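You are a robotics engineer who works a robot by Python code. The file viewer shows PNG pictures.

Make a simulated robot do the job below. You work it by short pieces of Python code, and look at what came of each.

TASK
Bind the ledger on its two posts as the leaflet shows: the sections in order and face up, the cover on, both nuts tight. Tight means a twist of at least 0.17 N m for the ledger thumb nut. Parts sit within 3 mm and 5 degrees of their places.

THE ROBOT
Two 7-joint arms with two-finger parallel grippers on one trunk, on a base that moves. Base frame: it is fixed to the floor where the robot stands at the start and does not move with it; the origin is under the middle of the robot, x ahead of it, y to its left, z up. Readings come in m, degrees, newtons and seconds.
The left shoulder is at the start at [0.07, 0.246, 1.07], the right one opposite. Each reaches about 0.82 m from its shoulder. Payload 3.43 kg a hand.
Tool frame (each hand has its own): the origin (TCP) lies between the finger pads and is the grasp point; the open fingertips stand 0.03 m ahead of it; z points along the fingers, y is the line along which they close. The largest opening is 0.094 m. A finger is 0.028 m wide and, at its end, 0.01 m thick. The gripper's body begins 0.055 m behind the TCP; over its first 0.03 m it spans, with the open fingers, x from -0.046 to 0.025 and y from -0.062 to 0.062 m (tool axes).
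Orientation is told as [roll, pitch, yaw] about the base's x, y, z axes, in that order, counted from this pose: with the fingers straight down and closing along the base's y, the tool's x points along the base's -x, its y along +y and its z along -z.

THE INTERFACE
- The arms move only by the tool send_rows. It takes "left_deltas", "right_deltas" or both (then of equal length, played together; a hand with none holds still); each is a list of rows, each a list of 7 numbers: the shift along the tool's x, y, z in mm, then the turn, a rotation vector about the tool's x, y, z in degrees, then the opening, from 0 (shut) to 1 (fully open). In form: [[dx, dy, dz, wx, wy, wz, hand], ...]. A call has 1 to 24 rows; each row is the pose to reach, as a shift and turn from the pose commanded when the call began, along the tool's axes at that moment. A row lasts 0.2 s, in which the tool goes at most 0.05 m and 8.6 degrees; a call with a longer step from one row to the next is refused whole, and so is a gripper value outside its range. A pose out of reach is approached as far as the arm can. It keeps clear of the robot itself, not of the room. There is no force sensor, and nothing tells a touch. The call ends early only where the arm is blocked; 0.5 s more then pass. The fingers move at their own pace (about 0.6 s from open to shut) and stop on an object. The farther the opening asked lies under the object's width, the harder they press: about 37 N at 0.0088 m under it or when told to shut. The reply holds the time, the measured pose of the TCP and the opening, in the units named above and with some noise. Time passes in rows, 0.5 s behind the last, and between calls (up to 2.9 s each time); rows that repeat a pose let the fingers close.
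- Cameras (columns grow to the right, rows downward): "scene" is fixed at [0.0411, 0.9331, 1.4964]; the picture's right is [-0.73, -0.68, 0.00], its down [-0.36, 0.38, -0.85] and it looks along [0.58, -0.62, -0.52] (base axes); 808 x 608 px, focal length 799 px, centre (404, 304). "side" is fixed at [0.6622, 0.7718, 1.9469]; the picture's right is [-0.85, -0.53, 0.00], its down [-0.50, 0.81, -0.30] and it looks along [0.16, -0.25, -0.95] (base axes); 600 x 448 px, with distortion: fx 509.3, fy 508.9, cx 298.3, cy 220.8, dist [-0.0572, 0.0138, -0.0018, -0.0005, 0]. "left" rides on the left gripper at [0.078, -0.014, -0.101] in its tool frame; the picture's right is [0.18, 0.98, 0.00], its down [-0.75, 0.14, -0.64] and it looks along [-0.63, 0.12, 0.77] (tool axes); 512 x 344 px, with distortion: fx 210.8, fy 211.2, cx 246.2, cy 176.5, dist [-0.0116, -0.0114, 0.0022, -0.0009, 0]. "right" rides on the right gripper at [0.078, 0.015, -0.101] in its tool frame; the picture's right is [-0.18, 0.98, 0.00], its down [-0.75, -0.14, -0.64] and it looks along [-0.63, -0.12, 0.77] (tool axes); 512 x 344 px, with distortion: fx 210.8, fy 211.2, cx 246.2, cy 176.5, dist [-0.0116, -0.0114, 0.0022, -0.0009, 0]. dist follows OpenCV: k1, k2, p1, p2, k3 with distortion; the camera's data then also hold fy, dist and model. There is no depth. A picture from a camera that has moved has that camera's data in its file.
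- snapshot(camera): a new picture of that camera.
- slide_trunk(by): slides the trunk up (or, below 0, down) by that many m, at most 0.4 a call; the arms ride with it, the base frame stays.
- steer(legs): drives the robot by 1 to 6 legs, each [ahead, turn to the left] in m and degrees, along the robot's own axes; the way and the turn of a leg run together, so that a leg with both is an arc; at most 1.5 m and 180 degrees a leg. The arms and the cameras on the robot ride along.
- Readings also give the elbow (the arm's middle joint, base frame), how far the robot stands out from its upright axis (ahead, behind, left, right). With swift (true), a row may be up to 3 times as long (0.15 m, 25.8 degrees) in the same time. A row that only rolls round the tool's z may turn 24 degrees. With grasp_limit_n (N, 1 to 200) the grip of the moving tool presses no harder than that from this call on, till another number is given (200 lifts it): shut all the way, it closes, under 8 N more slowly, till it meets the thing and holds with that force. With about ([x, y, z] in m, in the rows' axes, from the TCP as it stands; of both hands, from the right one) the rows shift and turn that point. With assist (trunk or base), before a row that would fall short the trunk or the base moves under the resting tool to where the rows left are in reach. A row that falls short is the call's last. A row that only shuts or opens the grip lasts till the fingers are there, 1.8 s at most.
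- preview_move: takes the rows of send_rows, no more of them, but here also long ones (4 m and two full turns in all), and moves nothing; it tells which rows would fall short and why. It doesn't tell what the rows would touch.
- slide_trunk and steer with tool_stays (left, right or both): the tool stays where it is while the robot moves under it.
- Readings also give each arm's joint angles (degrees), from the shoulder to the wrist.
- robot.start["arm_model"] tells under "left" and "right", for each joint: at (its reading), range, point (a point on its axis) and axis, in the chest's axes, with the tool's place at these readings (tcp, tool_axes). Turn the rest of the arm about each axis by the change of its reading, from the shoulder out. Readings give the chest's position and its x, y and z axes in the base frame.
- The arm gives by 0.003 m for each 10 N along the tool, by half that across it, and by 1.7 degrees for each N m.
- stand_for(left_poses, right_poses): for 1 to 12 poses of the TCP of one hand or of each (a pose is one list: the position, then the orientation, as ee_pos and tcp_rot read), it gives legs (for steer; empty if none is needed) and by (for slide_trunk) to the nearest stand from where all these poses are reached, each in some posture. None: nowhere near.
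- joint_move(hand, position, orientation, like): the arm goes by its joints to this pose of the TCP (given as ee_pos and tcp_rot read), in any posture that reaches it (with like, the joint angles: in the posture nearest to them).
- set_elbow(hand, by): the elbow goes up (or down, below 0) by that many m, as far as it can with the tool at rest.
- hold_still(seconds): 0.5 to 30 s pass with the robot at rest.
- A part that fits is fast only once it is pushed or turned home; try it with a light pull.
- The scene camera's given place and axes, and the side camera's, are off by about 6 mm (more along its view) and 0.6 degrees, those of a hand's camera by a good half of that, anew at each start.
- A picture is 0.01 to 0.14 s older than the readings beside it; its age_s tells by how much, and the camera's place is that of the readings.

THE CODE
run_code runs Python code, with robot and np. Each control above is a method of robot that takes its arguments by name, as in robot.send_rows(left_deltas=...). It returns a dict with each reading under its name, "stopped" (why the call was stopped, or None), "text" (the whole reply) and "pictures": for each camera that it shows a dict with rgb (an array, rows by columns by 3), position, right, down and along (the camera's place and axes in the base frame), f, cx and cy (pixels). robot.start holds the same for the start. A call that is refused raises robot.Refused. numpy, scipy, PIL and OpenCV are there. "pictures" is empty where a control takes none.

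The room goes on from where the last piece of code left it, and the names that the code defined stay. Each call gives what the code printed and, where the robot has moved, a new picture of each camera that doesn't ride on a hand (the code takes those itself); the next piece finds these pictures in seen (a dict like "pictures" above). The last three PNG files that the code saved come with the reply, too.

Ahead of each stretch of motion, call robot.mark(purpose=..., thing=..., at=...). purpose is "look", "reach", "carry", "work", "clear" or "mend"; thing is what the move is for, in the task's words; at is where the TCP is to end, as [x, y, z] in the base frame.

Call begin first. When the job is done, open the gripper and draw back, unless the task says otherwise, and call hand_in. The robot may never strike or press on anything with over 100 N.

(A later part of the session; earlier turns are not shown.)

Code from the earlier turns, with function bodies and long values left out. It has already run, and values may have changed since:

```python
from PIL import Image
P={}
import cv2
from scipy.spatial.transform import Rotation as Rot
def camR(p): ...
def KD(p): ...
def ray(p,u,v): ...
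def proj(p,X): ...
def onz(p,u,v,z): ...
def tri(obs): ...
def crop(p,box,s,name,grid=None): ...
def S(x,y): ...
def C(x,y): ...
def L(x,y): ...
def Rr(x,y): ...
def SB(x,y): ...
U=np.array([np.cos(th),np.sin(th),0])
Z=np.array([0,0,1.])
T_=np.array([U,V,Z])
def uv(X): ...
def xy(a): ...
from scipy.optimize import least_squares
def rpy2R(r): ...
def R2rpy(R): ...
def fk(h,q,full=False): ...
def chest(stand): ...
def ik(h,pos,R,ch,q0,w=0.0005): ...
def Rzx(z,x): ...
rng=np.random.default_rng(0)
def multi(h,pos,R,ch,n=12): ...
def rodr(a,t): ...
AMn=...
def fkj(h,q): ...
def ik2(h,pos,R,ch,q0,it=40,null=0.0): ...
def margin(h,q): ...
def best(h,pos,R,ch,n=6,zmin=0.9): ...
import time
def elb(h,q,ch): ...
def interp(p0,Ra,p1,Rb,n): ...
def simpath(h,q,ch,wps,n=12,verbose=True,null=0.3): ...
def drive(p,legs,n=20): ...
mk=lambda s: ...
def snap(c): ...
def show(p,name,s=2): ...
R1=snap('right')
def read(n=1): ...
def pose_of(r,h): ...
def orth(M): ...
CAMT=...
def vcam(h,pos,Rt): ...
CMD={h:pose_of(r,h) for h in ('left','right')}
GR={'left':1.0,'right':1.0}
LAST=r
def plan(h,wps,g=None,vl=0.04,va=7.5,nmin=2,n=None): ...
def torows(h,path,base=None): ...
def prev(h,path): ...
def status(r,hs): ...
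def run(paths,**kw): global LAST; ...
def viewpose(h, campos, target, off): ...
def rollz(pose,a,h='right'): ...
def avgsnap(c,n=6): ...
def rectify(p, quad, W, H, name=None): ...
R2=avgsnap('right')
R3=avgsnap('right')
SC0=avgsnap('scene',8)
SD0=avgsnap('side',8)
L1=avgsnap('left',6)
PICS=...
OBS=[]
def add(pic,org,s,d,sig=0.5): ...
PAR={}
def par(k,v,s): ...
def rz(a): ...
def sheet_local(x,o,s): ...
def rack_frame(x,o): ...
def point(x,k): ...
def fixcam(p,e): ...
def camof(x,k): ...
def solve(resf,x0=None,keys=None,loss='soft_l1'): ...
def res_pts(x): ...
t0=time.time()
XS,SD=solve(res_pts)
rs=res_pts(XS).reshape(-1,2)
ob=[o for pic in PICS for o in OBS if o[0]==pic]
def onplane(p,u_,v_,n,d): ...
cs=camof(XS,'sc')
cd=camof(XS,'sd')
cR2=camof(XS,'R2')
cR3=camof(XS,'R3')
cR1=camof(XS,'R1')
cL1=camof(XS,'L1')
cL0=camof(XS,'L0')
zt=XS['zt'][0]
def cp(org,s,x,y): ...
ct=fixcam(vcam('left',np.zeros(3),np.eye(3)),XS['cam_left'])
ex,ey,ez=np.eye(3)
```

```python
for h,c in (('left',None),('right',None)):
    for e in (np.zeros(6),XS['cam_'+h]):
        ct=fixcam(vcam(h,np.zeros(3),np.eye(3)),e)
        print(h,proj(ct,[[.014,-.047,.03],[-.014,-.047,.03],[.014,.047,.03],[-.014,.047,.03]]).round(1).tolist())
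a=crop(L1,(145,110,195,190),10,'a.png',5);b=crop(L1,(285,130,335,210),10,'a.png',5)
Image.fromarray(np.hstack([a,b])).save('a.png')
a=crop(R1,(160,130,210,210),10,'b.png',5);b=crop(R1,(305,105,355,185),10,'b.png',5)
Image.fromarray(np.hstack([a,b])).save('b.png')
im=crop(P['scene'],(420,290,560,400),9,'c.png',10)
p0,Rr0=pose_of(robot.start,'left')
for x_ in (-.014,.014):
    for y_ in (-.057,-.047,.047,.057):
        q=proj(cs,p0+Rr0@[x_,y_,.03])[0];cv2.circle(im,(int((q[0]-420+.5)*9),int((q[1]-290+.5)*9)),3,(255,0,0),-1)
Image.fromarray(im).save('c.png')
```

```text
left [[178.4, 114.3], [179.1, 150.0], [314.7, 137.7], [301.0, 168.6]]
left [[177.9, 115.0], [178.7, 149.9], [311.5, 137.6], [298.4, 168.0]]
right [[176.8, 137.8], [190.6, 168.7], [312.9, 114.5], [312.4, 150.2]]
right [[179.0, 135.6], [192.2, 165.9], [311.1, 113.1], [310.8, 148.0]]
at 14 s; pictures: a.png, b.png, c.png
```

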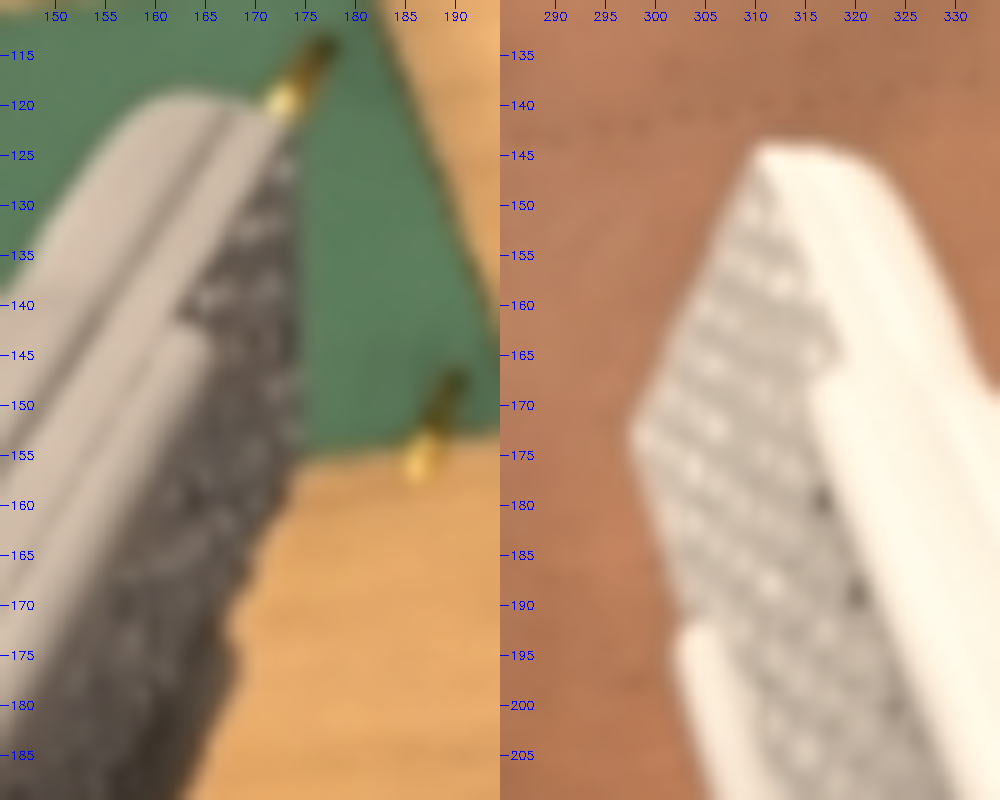

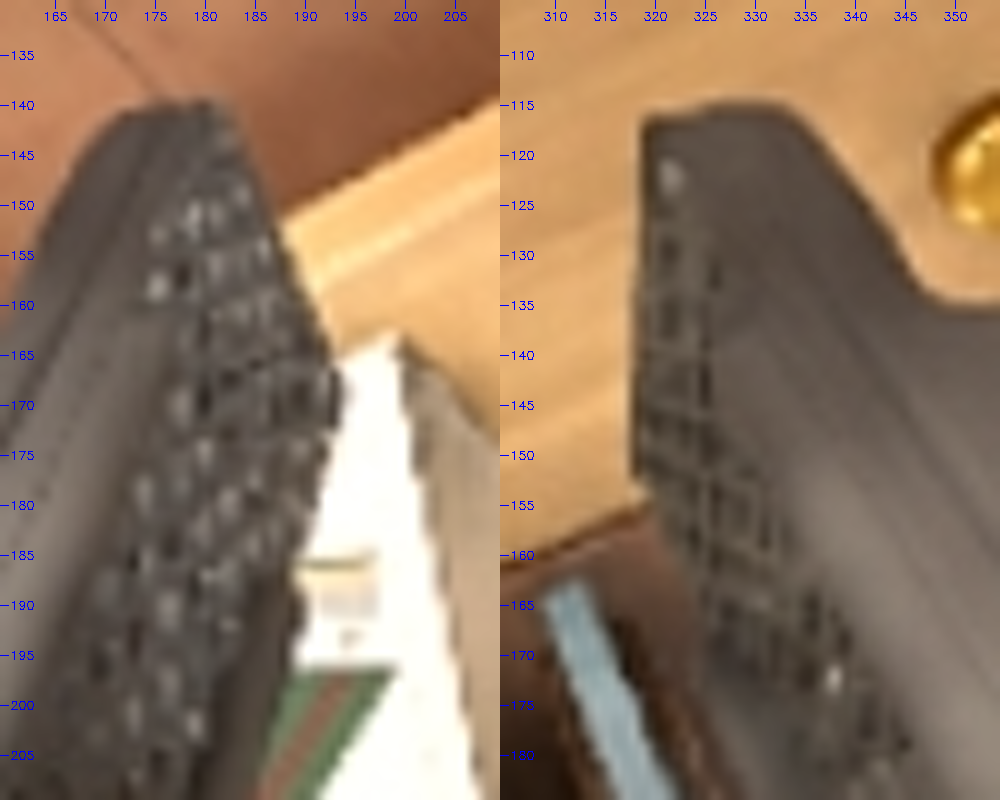

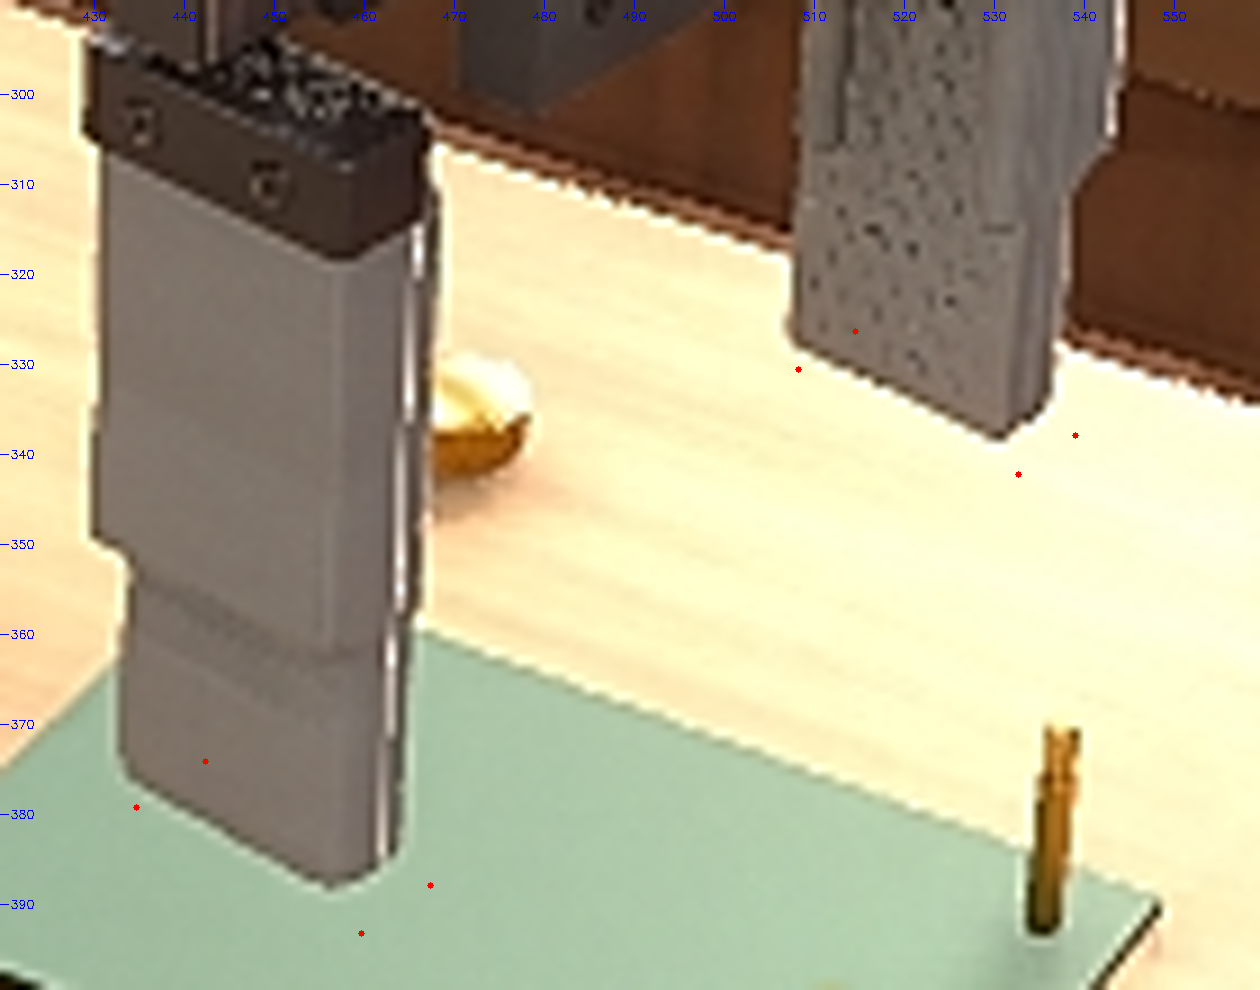

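```python
par('tip',[0.0138,0.029],[0.0007,0.0015])
FOB={'left':[(1,-1,173.6,120.8),(-1,-1,174.6,155.3),(1,1,310.3,143.8),(-1,1,297.2,173.0)],'right':[(1,-1,181.6,139.4),(-1,-1,193.7,168.5),(1,1,318.5,116.3),(-1,1,317.6,152.3)]}
pL0=np.array(P['left']['position']);RL0=rpy2R([0,0,0]);pL0=(pL0-RL0@CAMT['left'][0]+np.array(robot.start['left_ee_pos']))/2
def res_fing(x):
    hw,tz=x['tip'];out=[]
    for h in FOB:
        ct=fixcam(vcam(h,np.zeros(3),np.eye(3)),x['cam_'+h])
        out.append((proj(ct,[[a*hw,b*.0471,tz] for a,b,_,_ in FOB[h]])-np.array([o[2:] for o in FOB[h]])).ravel()/0.6)
    pts=[pL0+RL0@a for a in ([-hw,-.0471,tz],[hw,-.0471,tz],[hw,.0471,tz],[-hw,.056,tz],[hw,.056,tz])]
    out.append((proj(camof(x,'sc'),pts)-[[507,327.3],[530.5,338.7],[463.7,384.5],[432.7,375.7],[456,388.5]]).ravel()/1.3)
    return np.concatenate(out)
XS,SD=solve(lambda x:np.r_[res_pts(x),res_fing(x)],XS)
for k in XS:
    if not k.startswith('pic'): print(k,XS[k],'+-',SD[k])
print(res_fing(XS).round(1),np.sqrt((res_pts(XS)**2).mean()))
ct=fixcam(vcam('left',np.zeros(3),np.eye(3)),XS['cam_left'])
for nm,q,xx in [('housing L',(106.5,210.5),.025),('housing R',(372,240),.025),('tip in',(173.6,120.8),.014),('tip out',(155,124),.012),('tip out2',(150,131),.012),('step out',(134,139.7),.014),('block',(86,195.5),.016),('tipR in',(310.3,143.8),.014),('tipR out',(326,152),.012),('tipR out2',(330,161),.012),('stepR',(342,172),.014),('blockR',(378,231),.016)]:
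    print(nm,onplane(ct,*q,ex,xx))
```

```text
cam_scene [ 0.005   0.003  -0.0064  0.0069  0.0095  0.0106] +- [0.0015 0.0019 0.0021 0.0019 0.0016 0.0018]
cam_side [ 0.0003  0.0014 -0.0033  0.0002  0.0029 -0.0006] +- [0.0035 0.0037 0.0029 0.0031 0.003  0.0023]
cam_left [ 0.0035 -0.0022 -0.0022  0.0002  0.0026  0.0016] +- [0.0004 0.0009 0.0011 0.0025 0.0022 0.002 ]
cam_right [-0.0038  0.0008 -0.0018 -0.     -0.0035  0.005 ] +- [0.0004 0.0009 0.0011 0.0022 0.0019 0.0018]
zt [0.7982] +- [0.0016]
B [0.5172 0.1111 0.0068 0.1691 0.1139 0.003 ] +- [0.0007 0.0007 0.0031 0.0006 0.0006 0.0004]
P [0.0125 0.0801 0.0375] +- [0.0004 0.0005 0.0005]
r [0.7512 0.1341 0.0087 0.1837 0.1791 0.0061] +- [0.0007 0.0008 0.0037 0.0007 0.0009 0.0006]
dimS [0.1658 0.1101 0.009  0.0109] +- [0.0005 0.0004 0.0002 0.0005]
dimG [0.1681 0.116  0.0045 0.0122] +- [0.0008 0.0005 0.0005 0.0012]
b [ 0.7762  0.0507  0.0085 -0.0007] +- [0.0006 0.0007 0.003  0.004 ]
y [0.8212 0.0515 0.0058 0.0076] +- [0.0006 0.0008 0.0033 0.0042]
p [0.8668 0.0518 0.011  0.0033] +- [0.0006 0.0008 0.0033 0.0042]
g [ 0.9116  0.0518  0.0075 -0.0012] +- [0.0007 0.001  0.0044 0.0045]
n0 [0.6736 0.0003] +- [0.0008 0.0008]
n1 [0.6621 0.3388] +- [0.0008 0.0009]
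nh [0.0109] +- [0.0012]
tip [0.0136 0.0273] +- [0.0002 0.0013]
[ 0.  -0.1  0.4 -0.7 -0.1  0.   0.2  0.6 -0.2 -0.6  1.   1.2 -0.2  0.7 -1.  -1.6 -0.4 -0.1 -0.3 -0.   0.3 -0.4  0.3 -0.6  1.   0.1] 0.7070520457074586
housing L [ 0.025  -0.0446 -0.0584]
housing R [ 0.025   0.0456 -0.0578]
tip in [ 0.014  -0.0469  0.0266]
tip out [ 0.012  -0.0574  0.0222]
tip out2 [ 0.012  -0.0573  0.0129]
step out [ 0.014  -0.0604 -0.0017]
block [ 0.016  -0.0601 -0.0459]
tipR in [0.014  0.0468 0.0267]
tipR out [0.012  0.0582 0.0225]
tipR out2 [0.012  0.0577 0.0117]
stepR [ 0.014   0.0603 -0.0017]
blockR [ 0.016   0.0602 -0.0457]
at 14 s; pictures: none, as the robot has not moved
```

```python
def getch(r): return np.array(r['chest position'],float),orth(np.array(r['chest axes'],float).T)
CH=getch(LAST)
def grasp_pose(o,x=None,a=-0.013,b=0.008):
    p,R=rack_frame(x or XS,o)   # columns: a (long), b (up), c (face)
    return p+R@[a,b,0],Rzx(R[:,0],R[:,1])
def base_frame(x=None):
    x=x or XS;u,v,yw,L_,W_,t_=x['B'];R=T_.T@rz(yw)
    return xy(np.array([u,v,x['zt'][0]+t_]))+R[:,0]*x['P'][0],R   # origin between the posts on the board's top
def place_pose(h_under,tilt=0,hd=0.011,t=0.009,a=-0.013,b=0.008):
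    p,R=base_frame();Rs=R@rodr([0,1,0],np.radians(tilt))
    return p+Z*(h_under+t/2)+Rs@[a-hd,b,0],Rzx(Rs[:,0],Rs[:,1])
def sweep(h,pose,ch,n=40):
    rg=AMn[h]['rg'];out=[]
    for i in range(n):
        q,e=ik2(h,*pose,ch,rng.uniform(rg[:,0],rg[:,1])*0.8,null=0)
        if e<3e-4: out.append(q)
    out.sort(key=lambda q:(q[5]>0,elb(h,q,ch)[2]))
    return out
gp=grasp_pose('y');lift=(gp[0]+Z*0.125,gp[1]);pp=place_pose(0.05)
print(uv(gp[0]),uv(pp[0]))
for nm,ps in (('pick',gp),('place',pp)):
    print(nm)
    for q in sweep('left',ps,CH,50): print(np.round(q),round(margin('left',q)),np.round(elb('left',q,CH),2))
```

```text
[0.8214 0.0385 0.8674] [0.5057 0.119  0.8557]
pick
[  9.  -5. 140.  99. 123. -73. -91.] 7 [ 0.54 -0.32  0.79]
[ 16.   3. 133.  99. 135. -84. -84.] 14 [ 0.52 -0.27  0.8 ]
[ 23.   9. 125.  99. 146. -94. -77.] 18 [ 0.5  -0.23  0.81]
[  36.   16.  112.   99.  164. -108.  -64.] 0 [ 0.49 -0.18  0.84]
[  36.   16.  112.   99.  164. -108.  -64.] 0 [ 0.49 -0.18  0.84]
[  36.   16.  112.   99.  164. -108.  -64.] 0 [ 0.49 -0.18  0.84]
[  94.    7.   52.   99. -118. -136.   -0.] 28 [ 0.56 -0.09  1.07]
[ 101.    0.   44.   99. -110. -131.    5.] 23 [ 0.59 -0.1   1.11]
[ 104.   -2.   42.   99. -107. -129.    7.] 21 [ 0.6  -0.1   1.12]
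[ 104.   -3.   41.   99. -107. -128.    7.] 20 [ 0.61 -0.11  1.12]
[ 114.  -17.   30.   99.  -98. -115.   12.] 6 [ 0.66 -0.15  1.16]
[ 117.  -22.   27.   99.  -96. -110.   12.] 1 [ 0.67 -0.17  1.17]
[ 118.  -23.   26.   99.  -95. -108.   12.] 0 [ 0.68 -0.18  1.17]
[  7.  -7. 143.  99. -99.  70.  49.] 4 [ 0.55 -0.33  0.79]
[ 45.  18. 103.  99. -81. 116.  48.] 41 [ 0.49 -0.15  0.87]
[ 55.  20.  92.  99. -76. 124.  51.] 40 [ 0.49 -0.12  0.91]
[ 68.  19.  79.  99. -69. 132.  55.] 32 [ 0.5  -0.1   0.96]
[ 75.  17.  72.  99. -64. 135.  59.] 29 [ 0.51 -0.09  0.99]
[ 76.  17.  70.  99. -62. 136.  60.] 28 [ 0.52 -0.09  0.99]
place
[  24.   19. -147.   68.  -34. -136. -120.] 0 [ 0.42 -0.2   0.84]
[  33.   10. -132.   68.  -30. -164.  -98.] 0 [ 0.47 -0.18  0.84]
[100.  63.  31.  68.  67. -98. 167.] 5 [ 0.29 -0.14  1.07]
[102.  61.  28.  68.  70. -99. 166.] 6 [ 0.3  -0.14  1.08]
[ 107.   53.   11.   68.   87. -107.  164.] 8 [ 0.32 -0.12  1.1 ]
[ 108.   51.    7.   68.   91. -109.  164.] 8 [ 0.33 -0.11  1.1 ]
[ 106.   34.  -15.   68.  127. -130.  171.] 1 [ 0.4  -0.09  1.11]
[ 107.   35.  -14.   68.  125. -129.  170.] 2 [ 0.4  -0.09  1.11]
[ 108.   39.   -9.   68.  116. -123.  167.] 5 [ 0.38 -0.09  1.11]
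[ 107.   36.  -12.   68.  122. -127.  169.] 3 [ 0.39 -0.09  1.11]
[ 107.   36.  -11.   68.  121. -126.  169.] 3 [ 0.39 -0.09  1.11]
[ 107.   37.  -11.   68.  120. -126.  169.] 3 [ 0.39 -0.09  1.11]
[ 108.   38.  -10.   68.  118. -124.  168.] 4 [ 0.38 -0.09  1.11]
[ 107.   37.  -10.   68.  118. -125.  168.] 4 [ 0.38 -0.09  1.11]
[  26.   16. -143.   68.   34.  142.  -47.] 4 [ 0.43 -0.2   0.84]
[  30.   12. -137.   68.   17.  153.  -56.] 10 [ 0.45 -0.19  0.84]
[  31.   11. -135.   68.   11.  157.  -60.] 7 [ 0.46 -0.18  0.84]
[  33.   10. -132.   68.    1.  164.  -66.] 0 [ 0.47 -0.18  0.84]
[ 24.  63. 147.  68. 136.  91. -42.] 0 [ 0.27 -0.2   0.95]
[ 38.  69. 124.  68. 149.  90. -48.] 15 [ 0.26 -0.19  0.98]
[  99.   19.  -34.   68. -150.  163. -129.] 1 [ 0.47 -0.07  1.09]
[ 106.   56.   15.   68. -164.  104.  -81.] 0 [ 0.32 -0.12  1.09]
[ 107.   53.   11.   68. -162.  106.  -83.] 2 [ 0.32 -0.12  1.09]
at 14 s; pictures: none, as the robot has not moved
```

```python
def fkw(h,q,ch=None):
    ch=ch or CH;p,R,ps,J=fkj(h,q);return ch[0]+ch[1]@p,ch[1]@R,ch[0]+ps@ch[1].T
def jline(h,q0,q1,n=10,pose0=None,pose1=None):
    out=[]
    for s in np.linspace(0,1,n+1)[1:]:
        p,R,_=fkw(h,np.array(q0)*(1-s)+np.array(q1)*s);out.append((p,R))
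    if pose1 is not None: out[-1]=pose1
    return out
def showline(h,q0,q1,n=10,sheet=False):
    for s in np.linspace(0,1,n+1):
        q=np.array(q0)*(1-s)+np.array(q1)*s;p,R,ps=fkw(h,q)
        ex_=''
        if sheet:
            cs_=uv([p+R@[b_-0.008,0,a_+0.013] for a_ in (0,.166) for b_ in (-.055,.055)]);ex_=' far '+str(cs_[2].round(2))+str(cs_[3].round(2))+' zmin %.3f'%cs_[:,2].min()
        print('%.1f'%s,'tcp',uv(p).round(3),'z',uv(R[:,2]).round(2),'x',uv(R[:,0]).round(2),'wrist',uv(ps[5]).round(2),'elb',uv(ps[3]).round(2),ex_)
qL=np.array(LAST['left_joint angles'])
pre=grasp_pose('y',a=-0.050)
qpre,e=ik2('left',*pre,CH,[94,7,52,99,-118,-136,0]);print(qpre.round(),e)
showline('left',qL,qpre)
qlift,e=ik2('left',*lift,CH,[102,7,62,100,-112,-138,-8]);print(qlift.round(),e)
qpl,e=ik2('left',*place_pose(0.07),CH,[108,36,-14,72,-152,128,-104]);print(qpl.round(),e)
showline('left',qlift,qpl,sheet=True)
```

```text
[  90.    8.   56.  103. -111. -149.    7.] 3.3756363296411488e-06
0.0 tcp [0.38  0.001 1.109] z [ 0. -0. -1.] x [-0.34 -0.94  0.  ] wrist [0.38 0.   1.3 ] elb [ 0.52 -0.3   1.35] 
0.1 tcp [ 0.389 -0.013  1.057] z [-0.27 -0.31 -0.91] x [-0.5  -0.77  0.41] wrist [0.44 0.05 1.23] elb [ 0.53 -0.26  1.34] 
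0.2 tcp [ 0.393 -0.018  1.024] z [-0.56 -0.45 -0.69] x [-0.52 -0.45  0.72] wrist [0.5  0.07 1.16] elb [ 0.54 -0.22  1.32] 
0.3 tcp [ 0.402 -0.005  0.999] z [-0.81 -0.39 -0.43] x [-0.43 -0.1   0.9 ] wrist [0.56 0.07 1.08] elb [ 0.55 -0.19  1.29] 
0.4 tcp [0.426 0.02  0.971] z [-0.96 -0.17 -0.21] x [-0.24  0.19  0.95] wrist [0.61 0.05 1.01] elb [ 0.56 -0.16  1.26] 
0.5 tcp [0.47  0.048 0.936] z [-0.99  0.15 -0.08] x [-0.02  0.37  0.93] wrist [0.66 0.02 0.95] elb [ 0.56 -0.14  1.23] 
0.6 tcp [0.533 0.067 0.897] z [-0.88  0.47 -0.04] x [0.17 0.41 0.9 ] wrist [ 0.7  -0.02  0.91] elb [ 0.57 -0.12  1.2 ] 
0.7 tcp [0.61  0.069 0.862] z [-0.68  0.73 -0.07] x [0.29 0.35 0.89] wrist [ 0.74 -0.07  0.88] elb [ 0.57 -0.1   1.16] 
0.8 tcp [0.691 0.055 0.841] z [-0.43  0.9  -0.1 ] x [0.3  0.24 0.92] wrist [ 0.77 -0.12  0.86] elb [ 0.57 -0.09  1.13] 
0.9 tcp [0.765 0.029 0.843] z [-0.18  0.98 -0.08] x [0.2  0.12 0.97] wrist [ 0.8  -0.16  0.86] elb [ 0.57 -0.09  1.09] 
1.0 tcp [0.822 0.002 0.867] z [-0.01  1.   -0.  ] x [0.01 0.   1.  ] wrist [ 0.82 -0.19  0.87] elb [ 0.56 -0.09  1.05] 
[ 107.   14.   62.  109. -112. -136.  -12.] 3.4021494375468994e-05
[ 111.   35.  -15.   71. -148.  128. -101.] 1.4183092890754133e-05
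0.0 tcp [0.821 0.039 0.992] z [-0.01  1.    0.  ] x [ 0.01 -0.    1.  ] wrist [ 0.82 -0.15  0.99] elb [ 0.53 -0.09  1.14]  far [0.82 0.22 0.93][0.82 0.22 1.04] zmin 0.929
0.1 tcp [0.799 0.077 0.906] z [-0.01  0.96 -0.28] x [0.   0.28 0.96] wrist [ 0.8  -0.11  0.96] elb [ 0.52 -0.08  1.14]  far [0.8  0.23 0.79][0.8  0.26 0.9 ] zmin 0.795
0.2 tcp [0.777 0.101 0.831] z [ 0.05  0.85 -0.52] x [-0.02  0.53  0.85] wrist [ 0.77 -0.06  0.93] elb [ 0.5  -0.08  1.14]  far [0.79 0.22 0.68][0.78 0.28 0.78] zmin 0.684
0.3 tcp [0.757 0.114 0.772] z [ 0.15  0.7  -0.7 ] x [-0.03  0.71  0.7 ] wrist [ 0.73 -0.02  0.9 ] elb [ 0.49 -0.08  1.13]  far [0.79 0.19 0.6 ][0.78 0.27 0.68] zmin 0.602
0.4 tcp [0.736 0.118 0.731] z [ 0.29  0.52 -0.8 ] x [-0.02  0.84  0.54] wrist [0.68 0.02 0.88] elb [ 0.48 -0.08  1.13]  far [0.79 0.16 0.55][0.79 0.25 0.61] zmin 0.554
0.5 tcp [0.713 0.116 0.712] z [ 0.45  0.34 -0.82] x [0.01 0.92 0.39] wrist [0.63 0.05 0.87] elb [ 0.46 -0.08  1.13]  far [0.79 0.12 0.54][0.79 0.22 0.58] zmin 0.540
0.6 tcp [0.685 0.111 0.712] z [ 0.62  0.18 -0.76] x [0.05 0.96 0.26] wrist [0.57 0.08 0.86] elb [ 0.45 -0.08  1.13]  far [0.79 0.08 0.56][0.8  0.19 0.59] zmin 0.559
0.7 tcp [0.652 0.106 0.732] z [ 0.77  0.05 -0.64] x [0.08 0.98 0.17] wrist [0.51 0.1  0.85] elb [ 0.44 -0.08  1.13]  far [0.78 0.05 0.61][0.79 0.16 0.63] zmin 0.608
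0.8 tcp [0.611 0.104 0.769] z [ 0.89 -0.03 -0.45] x [0.09 0.99 0.1 ] wrist [0.44 0.11 0.85] elb [ 0.42 -0.08  1.13]  far [0.76 0.04 0.68][0.77 0.14 0.69] zmin 0.682
0.9 tcp [0.562 0.107 0.819] z [ 0.97 -0.05 -0.23] x [0.06 1.   0.05] wrist [0.38 0.12 0.86] elb [ 0.41 -0.09  1.13]  far [0.73 0.04 0.77][0.74 0.15 0.78] zmin 0.774
1.0 tcp [0.506 0.119 0.876] z [1.   0.01 0.  ] x [-0.01  1.    0.  ] wrist [0.32 0.12 0.88] elb [ 0.39 -0.09  1.13]  far [0.69 0.06 0.88][0.68 0.17 0.88] zmin 0.876
at 14 s; pictures: none, as the robot has not moved
```

```python
def simrows(h,q,path,ch=None,null=0.15,every=2):
    ch=ch or CH;q=np.array(q,float)
    for i,(p,R,*_) in enumerate(path):
        q2,e=ik2(h,p,R,ch,q,it=15,null=null);st_=np.abs(q2-q).max();q=q2
        if every and (i%every==every-1 or i==len(path)-1):
            ps=fkw(h,q,ch)[2];print(i,'tcp',uv(p).round(2),'z',uv(R[:,2]).round(2),q.round(),'step',round(st_),'m',round(margin(h,q)),'e %.3f'%e,'wr',uv(ps[5]).round(2),'el',uv(ps[3]).round(2))
    return q
def rotmid(Ra,Rb,s,long=False):
    w=Rot.from_matrix(Rb@Ra.T).as_rotvec();a=np.linalg.norm(w)
    if long: w=w/a*(a-2*np.pi)
    return Rot.from_rotvec(w*s).as_matrix()@Ra
def wpath(A,B,vias,n=6,long=False,rs=None):
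    """waypoints with the WRIST going through vias (table coords), orientation geodesic"""
    from scipy.interpolate import CubicSpline
    W=np.array([A[0]-A[1][:,2]*0.19]+[xy(v) for v in vias]+[B[0]-B[1][:,2]*0.19])
    s=np.r_[0,np.cumsum(np.linalg.norm(np.diff(W,axis=0),axis=1))];s/=s[-1]
    c=CubicSpline(s,W,bc_type='natural');out=[]
    for t in np.linspace(0,1,n+1)[1:]:
        R=rotmid(A[1],B[1],rs(t) if rs else t,long);out.append((c(t)+R[:,2]*0.19,R))
    return out
print(np.degrees(Rot.from_matrix(pre[1]@CMD['left'][1].T).magnitude()))
for lg in (False,True):
    w=wpath(CMD['left'],pre,[[0.64,-0.08,1.16],[0.80,-0.18,0.98]],12,lg,rs=lambda t:min(1,t/0.9))
    print('long',lg);simrows('left',qL,w,every=1)
    t=prev('left',[(p,R,1) for p,R in w])
```

```text
166.03631896539198
long False
0 tcp [ 0.39 -0.    1.09] z [-0.18  0.05 -0.98] [169. -16. -40. 109.  33. -79. -30.] step 12 m 1 e 0.000 wr [ 0.43 -0.01  1.28] el [ 0.56 -0.31  1.34]
1 tcp [0.41 0.   1.08] z [-0.35  0.13 -0.93] [170. -23. -35. 115.  26. -67. -38.] step 12 m 0 e 0.000 wr [ 0.48 -0.02  1.25] el [ 0.59 -0.33  1.33]
2 tcp [0.44 0.01 1.07] z [-0.48  0.24 -0.84] [170. -23. -23. 120.   9. -57. -34.] step 17 m 0 e 0.030 wr [ 0.53 -0.03  1.2 ] el [ 0.6  -0.33  1.33]
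3 tcp [0.47 0.02 1.06] z [-0.57  0.36 -0.73] [170. -22. -12. 124. -11. -52. -24.] step 20 m 0 e 0.054 wr [ 0.58 -0.04  1.16] el [ 0.6  -0.33  1.33]
4 tcp [0.5  0.02 1.06] z [-0.62  0.5  -0.61] [170. -16.   1. 126. -35. -56.  -6.] step 24 m 0 e 0.064 wr [ 0.62 -0.06  1.12] el [ 0.58 -0.32  1.34]
5 tcp [0.55 0.03 1.05] z [-0.62  0.63 -0.47] [170.  -4.  15. 127. -54. -73.  12.] step 18 m 0 e 0.026 wr [ 0.67 -0.09  1.12] el [ 0.53 -0.3   1.35]
6 tcp [0.6  0.02 1.04] z [-0.56  0.76 -0.34] [168.  -7.  23. 126. -60. -79.  15.] step 8 m 2 e 0.000 wr [ 0.71 -0.12  1.11] el [ 0.55 -0.3   1.34]
7 tcp [0.66 0.02 1.03] z [-0.46  0.86 -0.22] [162. -11.  29. 124. -66. -87.  18.] step 8 m 8 e 0.000 wr [ 0.75 -0.14  1.07] el [ 0.58 -0.28  1.33]
8 tcp [0.72 0.01 1.01] z [-0.32  0.94 -0.11] [153. -15.  34. 121. -72. -96.  18.] step 9 m 8 e 0.000 wr [ 0.78 -0.17  1.03] el [ 0.61 -0.26  1.3 ]
9 tcp [0.77 0.01 0.97] z [-0.15  0.99 -0.04] [ 143.  -19.   35.  116.  -80. -103.   16.] step 10 m 4 e 0.000 wr [ 0.8  -0.18  0.98] el [ 0.64 -0.23  1.27]
10 tcp [0.81 0.   0.92] z [-0.01  1.   -0.  ] [ 131.  -21.   34.  110.  -89. -111.   13.] step 13 m 2 e 0.000 wr [ 0.81 -0.19  0.92] el [ 0.66 -0.2   1.22]
11 tcp [0.82 0.   0.87] z [-0.01  1.   -0.  ] [ 117.  -21.   32.  103.  -90. -119.   17.] step 14 m 2 e 0.000 wr [ 0.82 -0.19  0.87] el [ 0.67 -0.17  1.17]
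left hand would fall short: row 2, 3, 4, 5, 6, 7, 8, 9, 10, 11, 12 (row 2: the arm would meet the robot's body; short by 0.009 m and 7.0 degrees; another posture of the arm reaches the last pose; with assist the robot looks for a place from which the rows are in reach)
long True
0 tcp [ 0.47 -0.01  1.09] z [ 0.22 -0.01 -0.98] [170. -15. -39. 109.  59. -95.  -5.] step 19 m 0 e 0.000 wr [ 0.43 -0.01  1.28] el [ 0.55 -0.31  1.35]
1 tcp [ 0.56 -0.02  1.08] z [ 0.43  0.02 -0.9 ] [170. -20. -32. 115.  76. -94.   7.] step 17 m 0 e 0.012 wr [ 0.48 -0.02  1.24] el [ 0.58 -0.32  1.34]
2 tcp [ 0.64 -0.02  1.08] z [ 0.6   0.11 -0.79] [170. -23. -23. 120.  91. -88.  17.] step 15 m 0 e 0.034 wr [ 0.53 -0.03  1.2 ] el [ 0.6  -0.33  1.33]
3 tcp [ 0.71 -0.01  1.08] z [ 0.72  0.23 -0.65] [170. -20. -11. 124. 100. -72.  21.] step 16 m 0 e 0.066 wr [ 0.58 -0.04  1.15] el [ 0.59 -0.32  1.33]
4 tcp [ 0.77 -0.    1.08] z [ 0.78  0.37 -0.5 ] [170.  -8.   4. 126. 110. -46.  11.] step 26 m 0 e 0.071 wr [ 0.62 -0.06  1.12] el [ 0.54 -0.3   1.35]
5 tcp [0.81 0.01 1.08] z [ 0.78  0.53 -0.34] [170.  -1.  16. 127. 148. -34. -19.] step 38 m 0 e 0.021 wr [ 0.67 -0.09  1.13] el [ 0.52 -0.29  1.35]
6 tcp [0.84 0.01 1.07] z [ 0.7   0.68 -0.2 ] [170. -15.  20. 127. 164. -47. -17.] step 16 m 0 e 0.081 wr [ 0.7  -0.12  1.1 ] el [ 0.58 -0.32  1.34]
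7 tcp [0.85 0.01 1.05] z [ 0.57  0.82 -0.08] [146.  15.  36. 135. 164. -73. -53.] step 36 m 0 e 0.225 wr [ 0.7  -0.17  1.04] el [ 0.48 -0.18  1.29]
8 tcp [0.85 0.01 1.02] z [ 0.38  0.92 -0.01] [  37.   15.  127.  122.  164.  -89. -123.] step 110 m 0 e 0.062 wr [ 0.78 -0.17  1.03] el [ 0.49 -0.17  0.85]
9 tcp [0.83 0.01 0.98] z [0.17 0.99 0.01] [  25.    7.  129.  116.  154.  -91. -108.] step 15 m 10 e 0.000 wr [ 0.8  -0.18  0.98] el [ 0.51 -0.23  0.81]
10 tcp [0.81 0.   0.92] z [-0.01  1.   -0.  ] [ 17.   4. 130. 110. 142. -94. -90.] step 18 m 17 e 0.000 wr [ 0.81 -0.19  0.92] el [ 0.51 -0.27  0.8 ]
11 tcp [0.82 0.   0.87] z [-0.01  1.   -0.  ] [ 15.   5. 127. 103. 138. -92. -81.] step 9 m 20 e 0.000 wr [ 0.82 -0.19  0.87] el [ 0.51 -0.27  0.79]
left hand would fall short: row 2, 3, 4, 5, 6, 7, 8, 9, 10, 11, 12 (row 2: the arm would meet the robot's body; short by 0.029 m and 6.0 degrees; another posture of the arm reaches the last pose; with assist the robot looks for a place from which the rows are in reach)
at 14 s; pictures: scene, side
```

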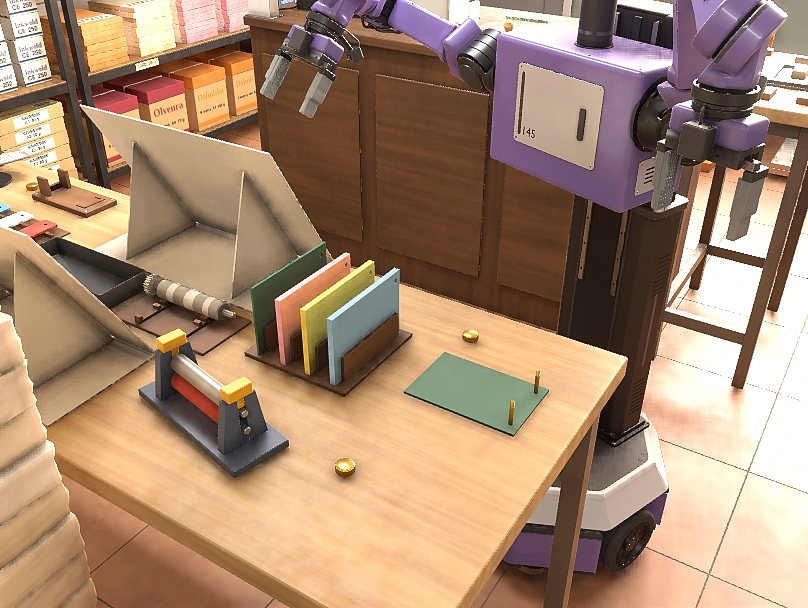

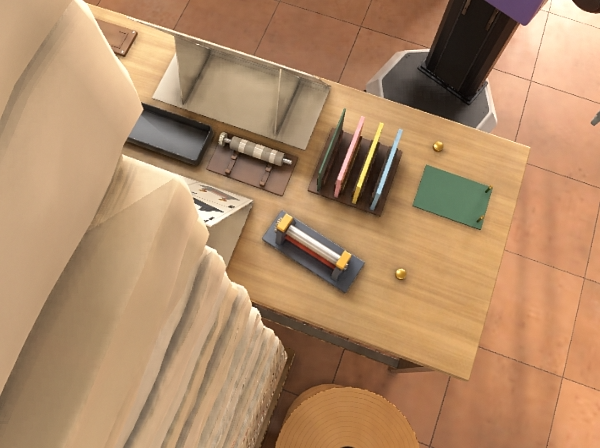

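```python
vi=[[0.50,0.08,1.20],[0.68,0.04,1.08],[0.80,-0.12,0.96]]
w1=wpath(CMD['left'],pre,vi,8,False,rs=lambda t:min(1,t/0.9))
qq=simrows('left',qL,wpath(CMD['left'],pre,vi,16,False,rs=lambda t:min(1,t/0.9)),every=2)
G=lambda w:[(p,R,1) for p,R in w]
t=prev('left',G(w1+[gp,lift]))
pl=place_pose(0.07);pl2=place_pose(0.015,5);wd=(pl2[0]-U*0.03,pl2[1])
for nm,vv in {'straight':[[0.57,-0.02,0.95]],'out':[[0.66,-0.02,1.02],[0.45,0.08,0.97]],'low':[[0.62,-0.08,0.93],[0.42,0.03,0.89]],'high':[[0.66,-0.02,1.10],[0.45,0.08,1.05]]}.items():
    w2=wpath(lift,pl,vv,6);print(nm)
    t=prev('left',G(w1+[gp,lift]+w2+[pl2,wd]))
```

```text
1 tcp [0.39 0.07 1.06] z [-0.27  0.09 -0.96] [158. -11. -39.  99.  29. -72. -33.] step 9 m 12 e 0.000 wr [0.44 0.05 1.25] el [ 0.56 -0.25  1.33]
3 tcp [0.42 0.13 1.03] z [-0.48  0.24 -0.84] [148. -16. -35.  96.  16. -56. -40.] step 8 m 7 e 0.000 wr [0.51 0.08 1.19] el [ 0.6  -0.23  1.3 ]
5 tcp [0.47 0.16 1.01] z [-0.6   0.43 -0.67] [143. -23. -28.  96.  -5. -44. -35.] step 14 m 0 e 0.000 wr [0.59 0.08 1.14] el [ 0.63 -0.22  1.27]
7 tcp [0.55 0.17 1.  ] z [-0.62  0.63 -0.47] [145. -23. -12.  98. -45. -46.  -9.] step 19 m 0 e 0.000 wr [0.66 0.05 1.09] el [ 0.64 -0.23  1.27]
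9 tcp [0.63 0.15 0.99] z [-0.52  0.81 -0.27] [145. -19.   6. 103. -71. -64.   7.] step 10 m 4 e 0.000 wr [ 0.73 -0.    1.05] el [ 0.63 -0.23  1.28]
11 tcp [0.71 0.11 0.98] z [-0.32  0.94 -0.11] [143. -20.  18. 106. -83. -81.  11.] step 9 m 3 e 0.000 wr [ 0.78 -0.07  1.  ] el [ 0.64 -0.23  1.27]
13 tcp [0.79 0.05 0.94] z [-0.06  1.   -0.01] [ 133.  -19.   28.  107.  -93. -100.    9.] step 10 m 4 e 0.000 wr [ 0.81 -0.14  0.94] el [ 0.65 -0.2   1.23]
15 tcp [0.82 0.   0.87] z [-0.01  1.   -0.  ] [ 117.  -21.   32.  103.  -91. -119.   17.] step 10 m 2 e 0.000 wr [ 0.82 -0.19  0.87] el [ 0.67 -0.17  1.17]
left hand would fall short: row 3 (row 3: the arm would meet the robot's body; short by 0.056 m and 18.0 degrees; another posture of the arm reaches the last pose; with assist the robot looks for a place from which the rows are in reach)
straight
left hand would fall short: row 3, 13 (row 3: the arm would meet the robot's body; short by 0.056 m and 18.0 degrees; another posture of the arm reaches the last pose; with assist the robot looks for a place from which the rows are in reach)
out
left hand would fall short: row 3 (row 3: the arm would meet the robot's body; short by 0.056 m and 18.0 degrees; another posture of the arm reaches the last pose; with assist the robot looks for a place from which the rows are in reach)
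low
left hand would fall short: row 3, 13, 14, 15, 16, 17, 18 (row 3: the arm would meet the robot's body; short by 0.056 m and 18.0 degrees; another posture of the arm reaches the last pose; with assist the robot looks for a place from which the rows are in reach)
high
left hand would fall short: row 3 (row 3: the arm would meet the robot's body; short by 0.056 m and 18.0 degrees; another posture of the arm reaches the last pose; with assist the robot looks for a place from which the rows are in reach)
at 14 s; pictures: scene, side
```

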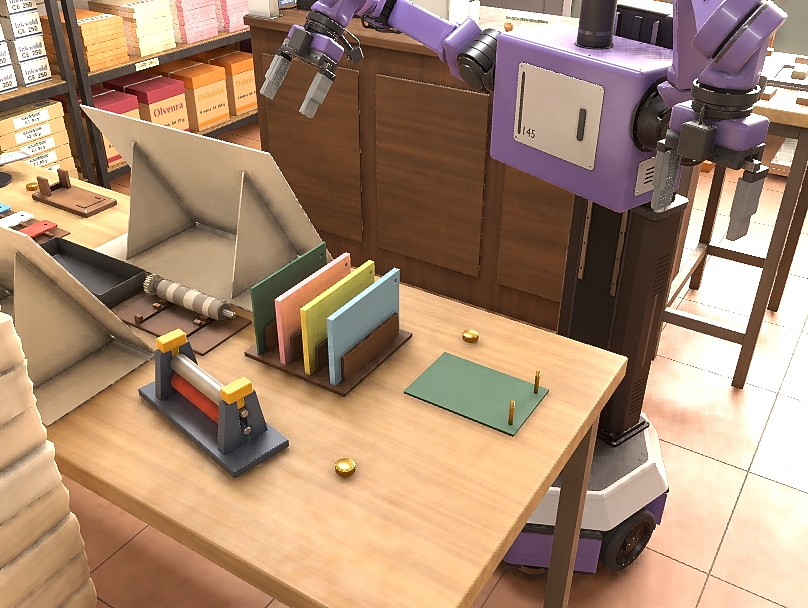

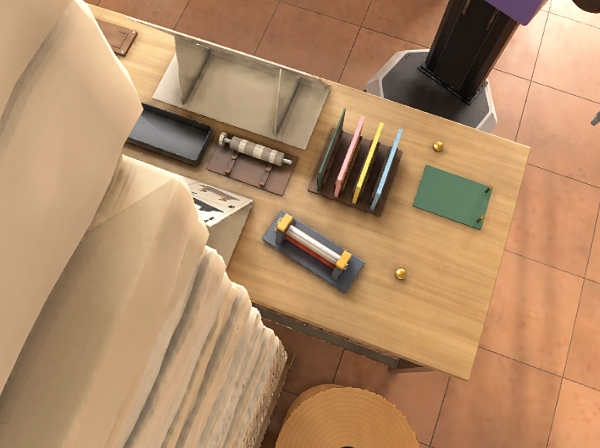

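```python
from scipy.interpolate import CubicSpline
def jspline(h,qs,ss,n,pose1=None):
    c=CubicSpline(ss,np.array(qs),bc_type='natural');out=[fkw(h,c(s))[:2] for s in np.linspace(0,1,n+1)[1:]]
    if pose1 is not None:
        dp=pose1[0]-out[-1][0];dR=Rot.from_matrix(pose1[1]@out[-1][1].T).as_rotvec()
        out=[(p+dp*(i+1)/n,Rot.from_rotvec(dR*(i+1)/n).as_matrix()@R) for i,(p,R) in enumerate(out)]
    return out,c
pre=grasp_pose('y',a=-0.048)
qpre,e=ik2('left',*pre,CH,[104,-2,42,101,-104,-134,10])
qm,e=ik2('left',xy([0.60,0.08,0.99]),rotmid(CMD['left'][1],pre[1],0.6),CH,[138,8,18,104,-62,-100,-5]);print(qpre.round(),qm.round(),e)
w1,c=jspline('left',[qL,qm,qpre],[0,0.55,1],12,pre)
for s in np.linspace(0,1,13):
    p,R,ps=fkw('left',c(s));print(c(s).round(),uv(p).round(3),uv(R[:,2]).round(2),uv(R[:,0]).round(2),uv(ps[5]).round(2))
t=prev('left',G(w1+[gp,lift]+wpath(lift,pl,[[0.66,-0.02,1.02],[0.45,0.08,0.97]],6)+[pl2,wd]))
```

```text
[ 103.   -3.   44.  103. -100. -139.   14.] [149.   5.  22. 114. -66. -90.  25.] 1.1847157424045242e-05
[170.  -7. -43. 102.  40. -91. -18.] [0.38  0.001 1.109] [ 0. -0. -1.] [-0.34 -0.94  0.  ] [0.38 0.   1.3 ]
[168.  -5. -32. 105.  21. -88. -10.] [ 0.392 -0.005  1.067] [-0.23 -0.16 -0.96] [-0.41 -0.88  0.25] [0.44 0.03 1.25]
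[166.  -2. -20. 107.   3. -86.  -1.] [ 0.406 -0.001  1.04 ] [-0.47 -0.18 -0.87] [-0.47 -0.78  0.41] [0.5  0.03 1.2 ]
[164.   0. -10. 110. -15. -85.   7.] [0.429 0.016 1.024] [-0.66 -0.05 -0.75] [-0.54 -0.67  0.51] [0.55 0.03 1.17]
[161.   2.   1. 112. -32. -84.  14.] [0.465 0.039 1.014] [-0.75  0.16 -0.64] [-0.61 -0.55  0.58] [0.61 0.01 1.14]
[157.   4.  10. 113. -47. -85.  19.] [0.513 0.06  1.005] [-0.74  0.39 -0.55] [-0.67 -0.41  0.62] [ 0.65 -0.01  1.11]
[152.   5.  18. 114. -60. -88.  23.] [0.567 0.075 0.996] [-0.66  0.59 -0.46] [-0.7  -0.27  0.67] [ 0.69 -0.04  1.08]
[146.   5.  25. 114. -71. -92.  25.] [0.621 0.082 0.985] [-0.55  0.75 -0.37] [-0.67 -0.13  0.73] [ 0.73 -0.06  1.06]
[139.   4.  30. 113. -79. -99.  26.] [0.67  0.081 0.969] [-0.43  0.85 -0.29] [-0.59 -0.03  0.8 ] [ 0.75 -0.08  1.02]
[ 131.    3.   35.  111.  -86. -108.   24.] [0.713 0.074 0.947] [-0.32  0.92 -0.21] [-0.47  0.03  0.88] [ 0.77 -0.1   0.99]
[ 122.    1.   38.  109.  -91. -117.   22.] [0.752 0.059 0.922] [-0.22  0.97 -0.13] [-0.32  0.06  0.95] [ 0.79 -0.12  0.95]
[ 113.   -1.   41.  106.  -96. -128.   18.] [0.788 0.036 0.894] [-0.11  0.99 -0.06] [-0.15  0.05  0.99] [ 0.81 -0.15  0.91]
[ 103.   -3.   44.  103. -100. -139.   14.] [0.822 0.004 0.867] [-0.01  1.   -0.  ] [0.01 0.   1.  ] [ 0.82 -0.19  0.87]
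every row is in reach
at 14 s; pictures: scene, side
```

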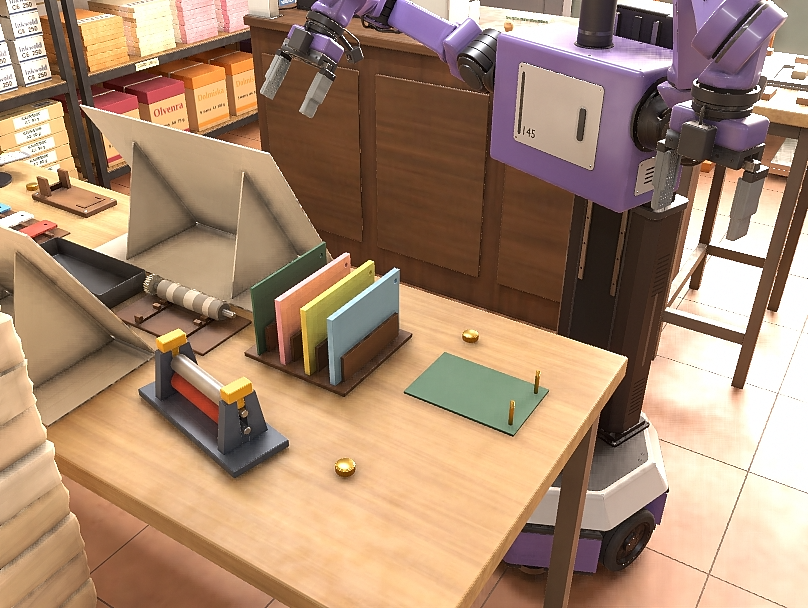

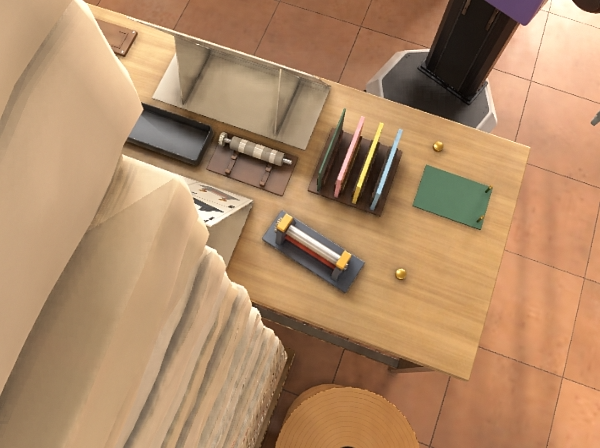

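```python
def boxpts(lo,hi,st=0.008):
    ax=[np.linspace(l,h,max(2,int(np.ceil((h-l)/st))+1)) for l,h in zip(lo,hi)]
    g=np.stack(np.meshgrid(*ax,indexing='ij'),-1).reshape(-1,3)
    return g[((g==np.array(lo))|(g==np.array(hi))).any(1)]
def handpts(h,g):
    w=g*0.047;P_={}
    f=[]
    for s in (-1,1):
        a,b=sorted([s*w,s*(w+0.0105)]);f.append(boxpts([-.014,a,0.002],[.014,b,0.03],0.005))
        a,b=sorted([s*w,s*(w+0.0145)]);f.append(boxpts([-.017,a,-0.057],[.017,b,0.002]))
    P_['fing']=np.vstack(f)
    P_['body']=np.vstack([boxpts([-.046,-.046,-.085],[.025,.046,-.055]),boxpts([-.046,-.046,-.15],[.046,.046,-.085],0.012)])
    c=CAMT[h][0]+[0.008,0,-0.01];P_['cam']=boxpts(c-0.024,c+0.024,0.012)
    sp=rng.normal(size=(150,3));P_['wrist']=sp/np.linalg.norm(sp,axis=1)[:,None]*0.06+[0,0,-0.19]
    return P_
zt=XS['zt'][0]
OBST={'table':([0.452,-0.087,zt-0.03],[2,0.51,zt]),'rack':([0.75,0.044,zt],[0.936,0.225,zt+0.0061]),'div':([0.765,0.064,zt],[0.921,0.205,zt+0.048]),
'b':([0.7715,0.0505,zt],[0.7807,0.217,0.9145]),'y':([0.8165,0.051,zt],[0.826,0.218,0.9145]),'p':([0.862,0.051,zt],[0.8715,0.218,0.9145]),'g':([0.909,0.0515,zt],[0.914,0.221,0.921]),
'board':([0.517,0.054,zt],[0.687,0.169,zt+0.003]),'post0':([0.5267,0.068,zt],[0.5327,0.074,zt+0.0405]),'post1':([0.5263,0.148,zt],[0.5323,0.154,zt+0.0405]),
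'n0':([0.66,-0.013,zt],[0.687,0.014,zt+0.012]),'n1':([0.649,0.325,zt],[0.676,0.352,zt+0.012]),'press':([0.74,0.27,zt],[0.97,0.43,zt+0.11])}
for i in range(9): OBST['leaf%d'%i]=([0.976,-0.07+i*0.017,zt],[1.4,0.13,zt+0.03*(i+1)])
def sdf(Pu,lo,hi):
    d=np.maximum(np.array(lo)-Pu,Pu-np.array(hi));return np.linalg.norm(np.maximum(d,0),axis=1)+np.minimum(d.max(1),0)
def clear(h,path,held=None,skip=(),thr=0.02,sub=2):
    res={};pp=[(CMD[h][0],CMD[h][1],GR[h])]+list(path)
    for i,(A,B) in enumerate(zip(pp[:-1],pp[1:])):
        H=handpts(h,B[2])
        if held is not None: H['held']=held
        for p,R in interp(A[0],A[1],B[0],B[1],sub):
            for n,pts in H.items():
                Pu=uv(pts@R.T+p)
                for k,(lo,hi) in OBST.items():
                    if k in skip: continue
                    d=sdf(Pu,lo,hi).min()
                    if d<res.get((n,k),(thr,))[0]: res[(n,k)]=(round(float(d),4),i)
    print('rows',len(path),'close:',sorted([(v,k) for k,v in res.items()]))
w1b=[(p+xy([0,dv,dz]),R) for (p,R),dv,dz in zip(w1,[0,0,0,0,-.003,-.008,-.018,-.028,-.038,-.042,-.032,0],[0,0,0,0,0,0,.002,.006,.010,.012,.008,0])]
pa=plan('left',w1b,g=0.30);clear('left',pa,thr=0.03);t=prev('left',G(w1b+[gp,lift]+wpath(lift,pl,[[0.66,-0.02,1.02],[0.45,0.08,0.97]],6)+[pl2,wd]))
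t=prev('left',pa[:24])
```

```text
rows 25 close: [((0.005, 21), ('fing', 'b')), ((0.0159, 23), ('fing', 'y')), ((0.0228, 24), ('body', 'table')), ((0.0235, 24), ('fing', 'p'))]
every row is in reach
every row is in reach
at 14 s; pictures: scene, side
```

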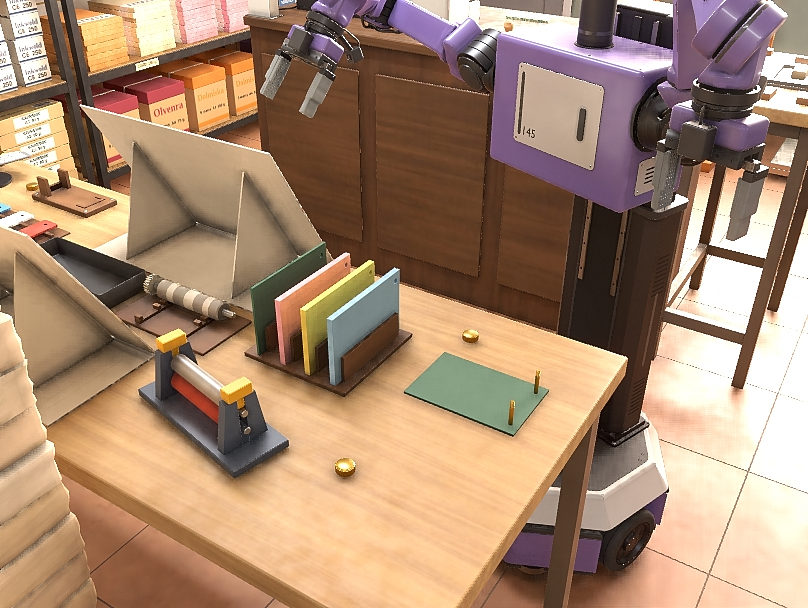

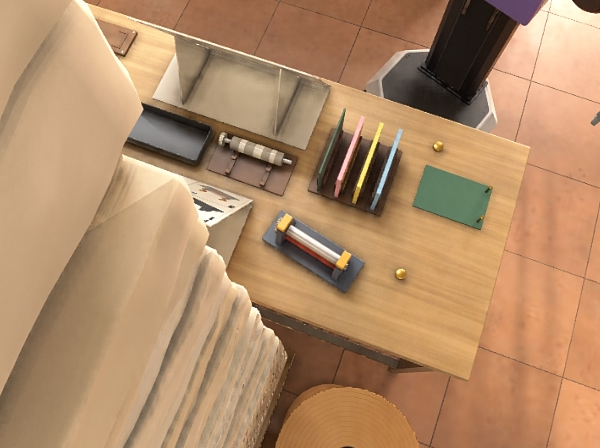

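```python
w1b=[(p+xy([0,dv,dz]),R) for (p,R),dv,dz in zip(w1,[0,0,0,0,-.003,-.010,-.022,-.036,-.050,-.056,-.038,0],[0,0,0,0,0,0,.002,.006,.012,.014,.010,0])]
pa=plan('left',w1b,g=0.30,va=8.2,vl=0.047);clear('left',pa,thr=0.03)
t=robot.preview_move(left_deltas=torows('left',pa[:24]));print(t['text'])
if 'every row' in t['text'] and len(pa)<=24:
    robot.mark(purpose="reach",thing="yellow section",at=[float(a) for a in gp[0]])
    run({'left':pa})
    L2=avgsnap('left');R4=avgsnap('right');SC1=avgsnap('scene');show(L2,'a.png',2.5);show(R4,'b.png')
```

```text
rows 23 close: [((0.0164, 19), ('fing', 'b')), ((0.019, 22), ('fing', 'y')), ((0.0228, 22), ('body', 'table')), ((0.0235, 22), ('fing', 'p'))]
every row is in reach
left uv [0.8234 0.0042 0.8671] err mm [ 1.9  0.7 -0.3] rot err [ 0.23 -0.11 -0.03] w 0.0279 q [109.9, -12.4, 36.9, 101.7, -94.9, -129.1, 16.1] elbow [ 0.64 -0.14  1.15]
t 19.9 stopped None chest [ 0.6853 -0.5117  1.0713] ["left joints allow a turn about the tool's z of: [180.0, -200.0]"]
at 20 s; pictures: scene, side, a.png, b.png
```

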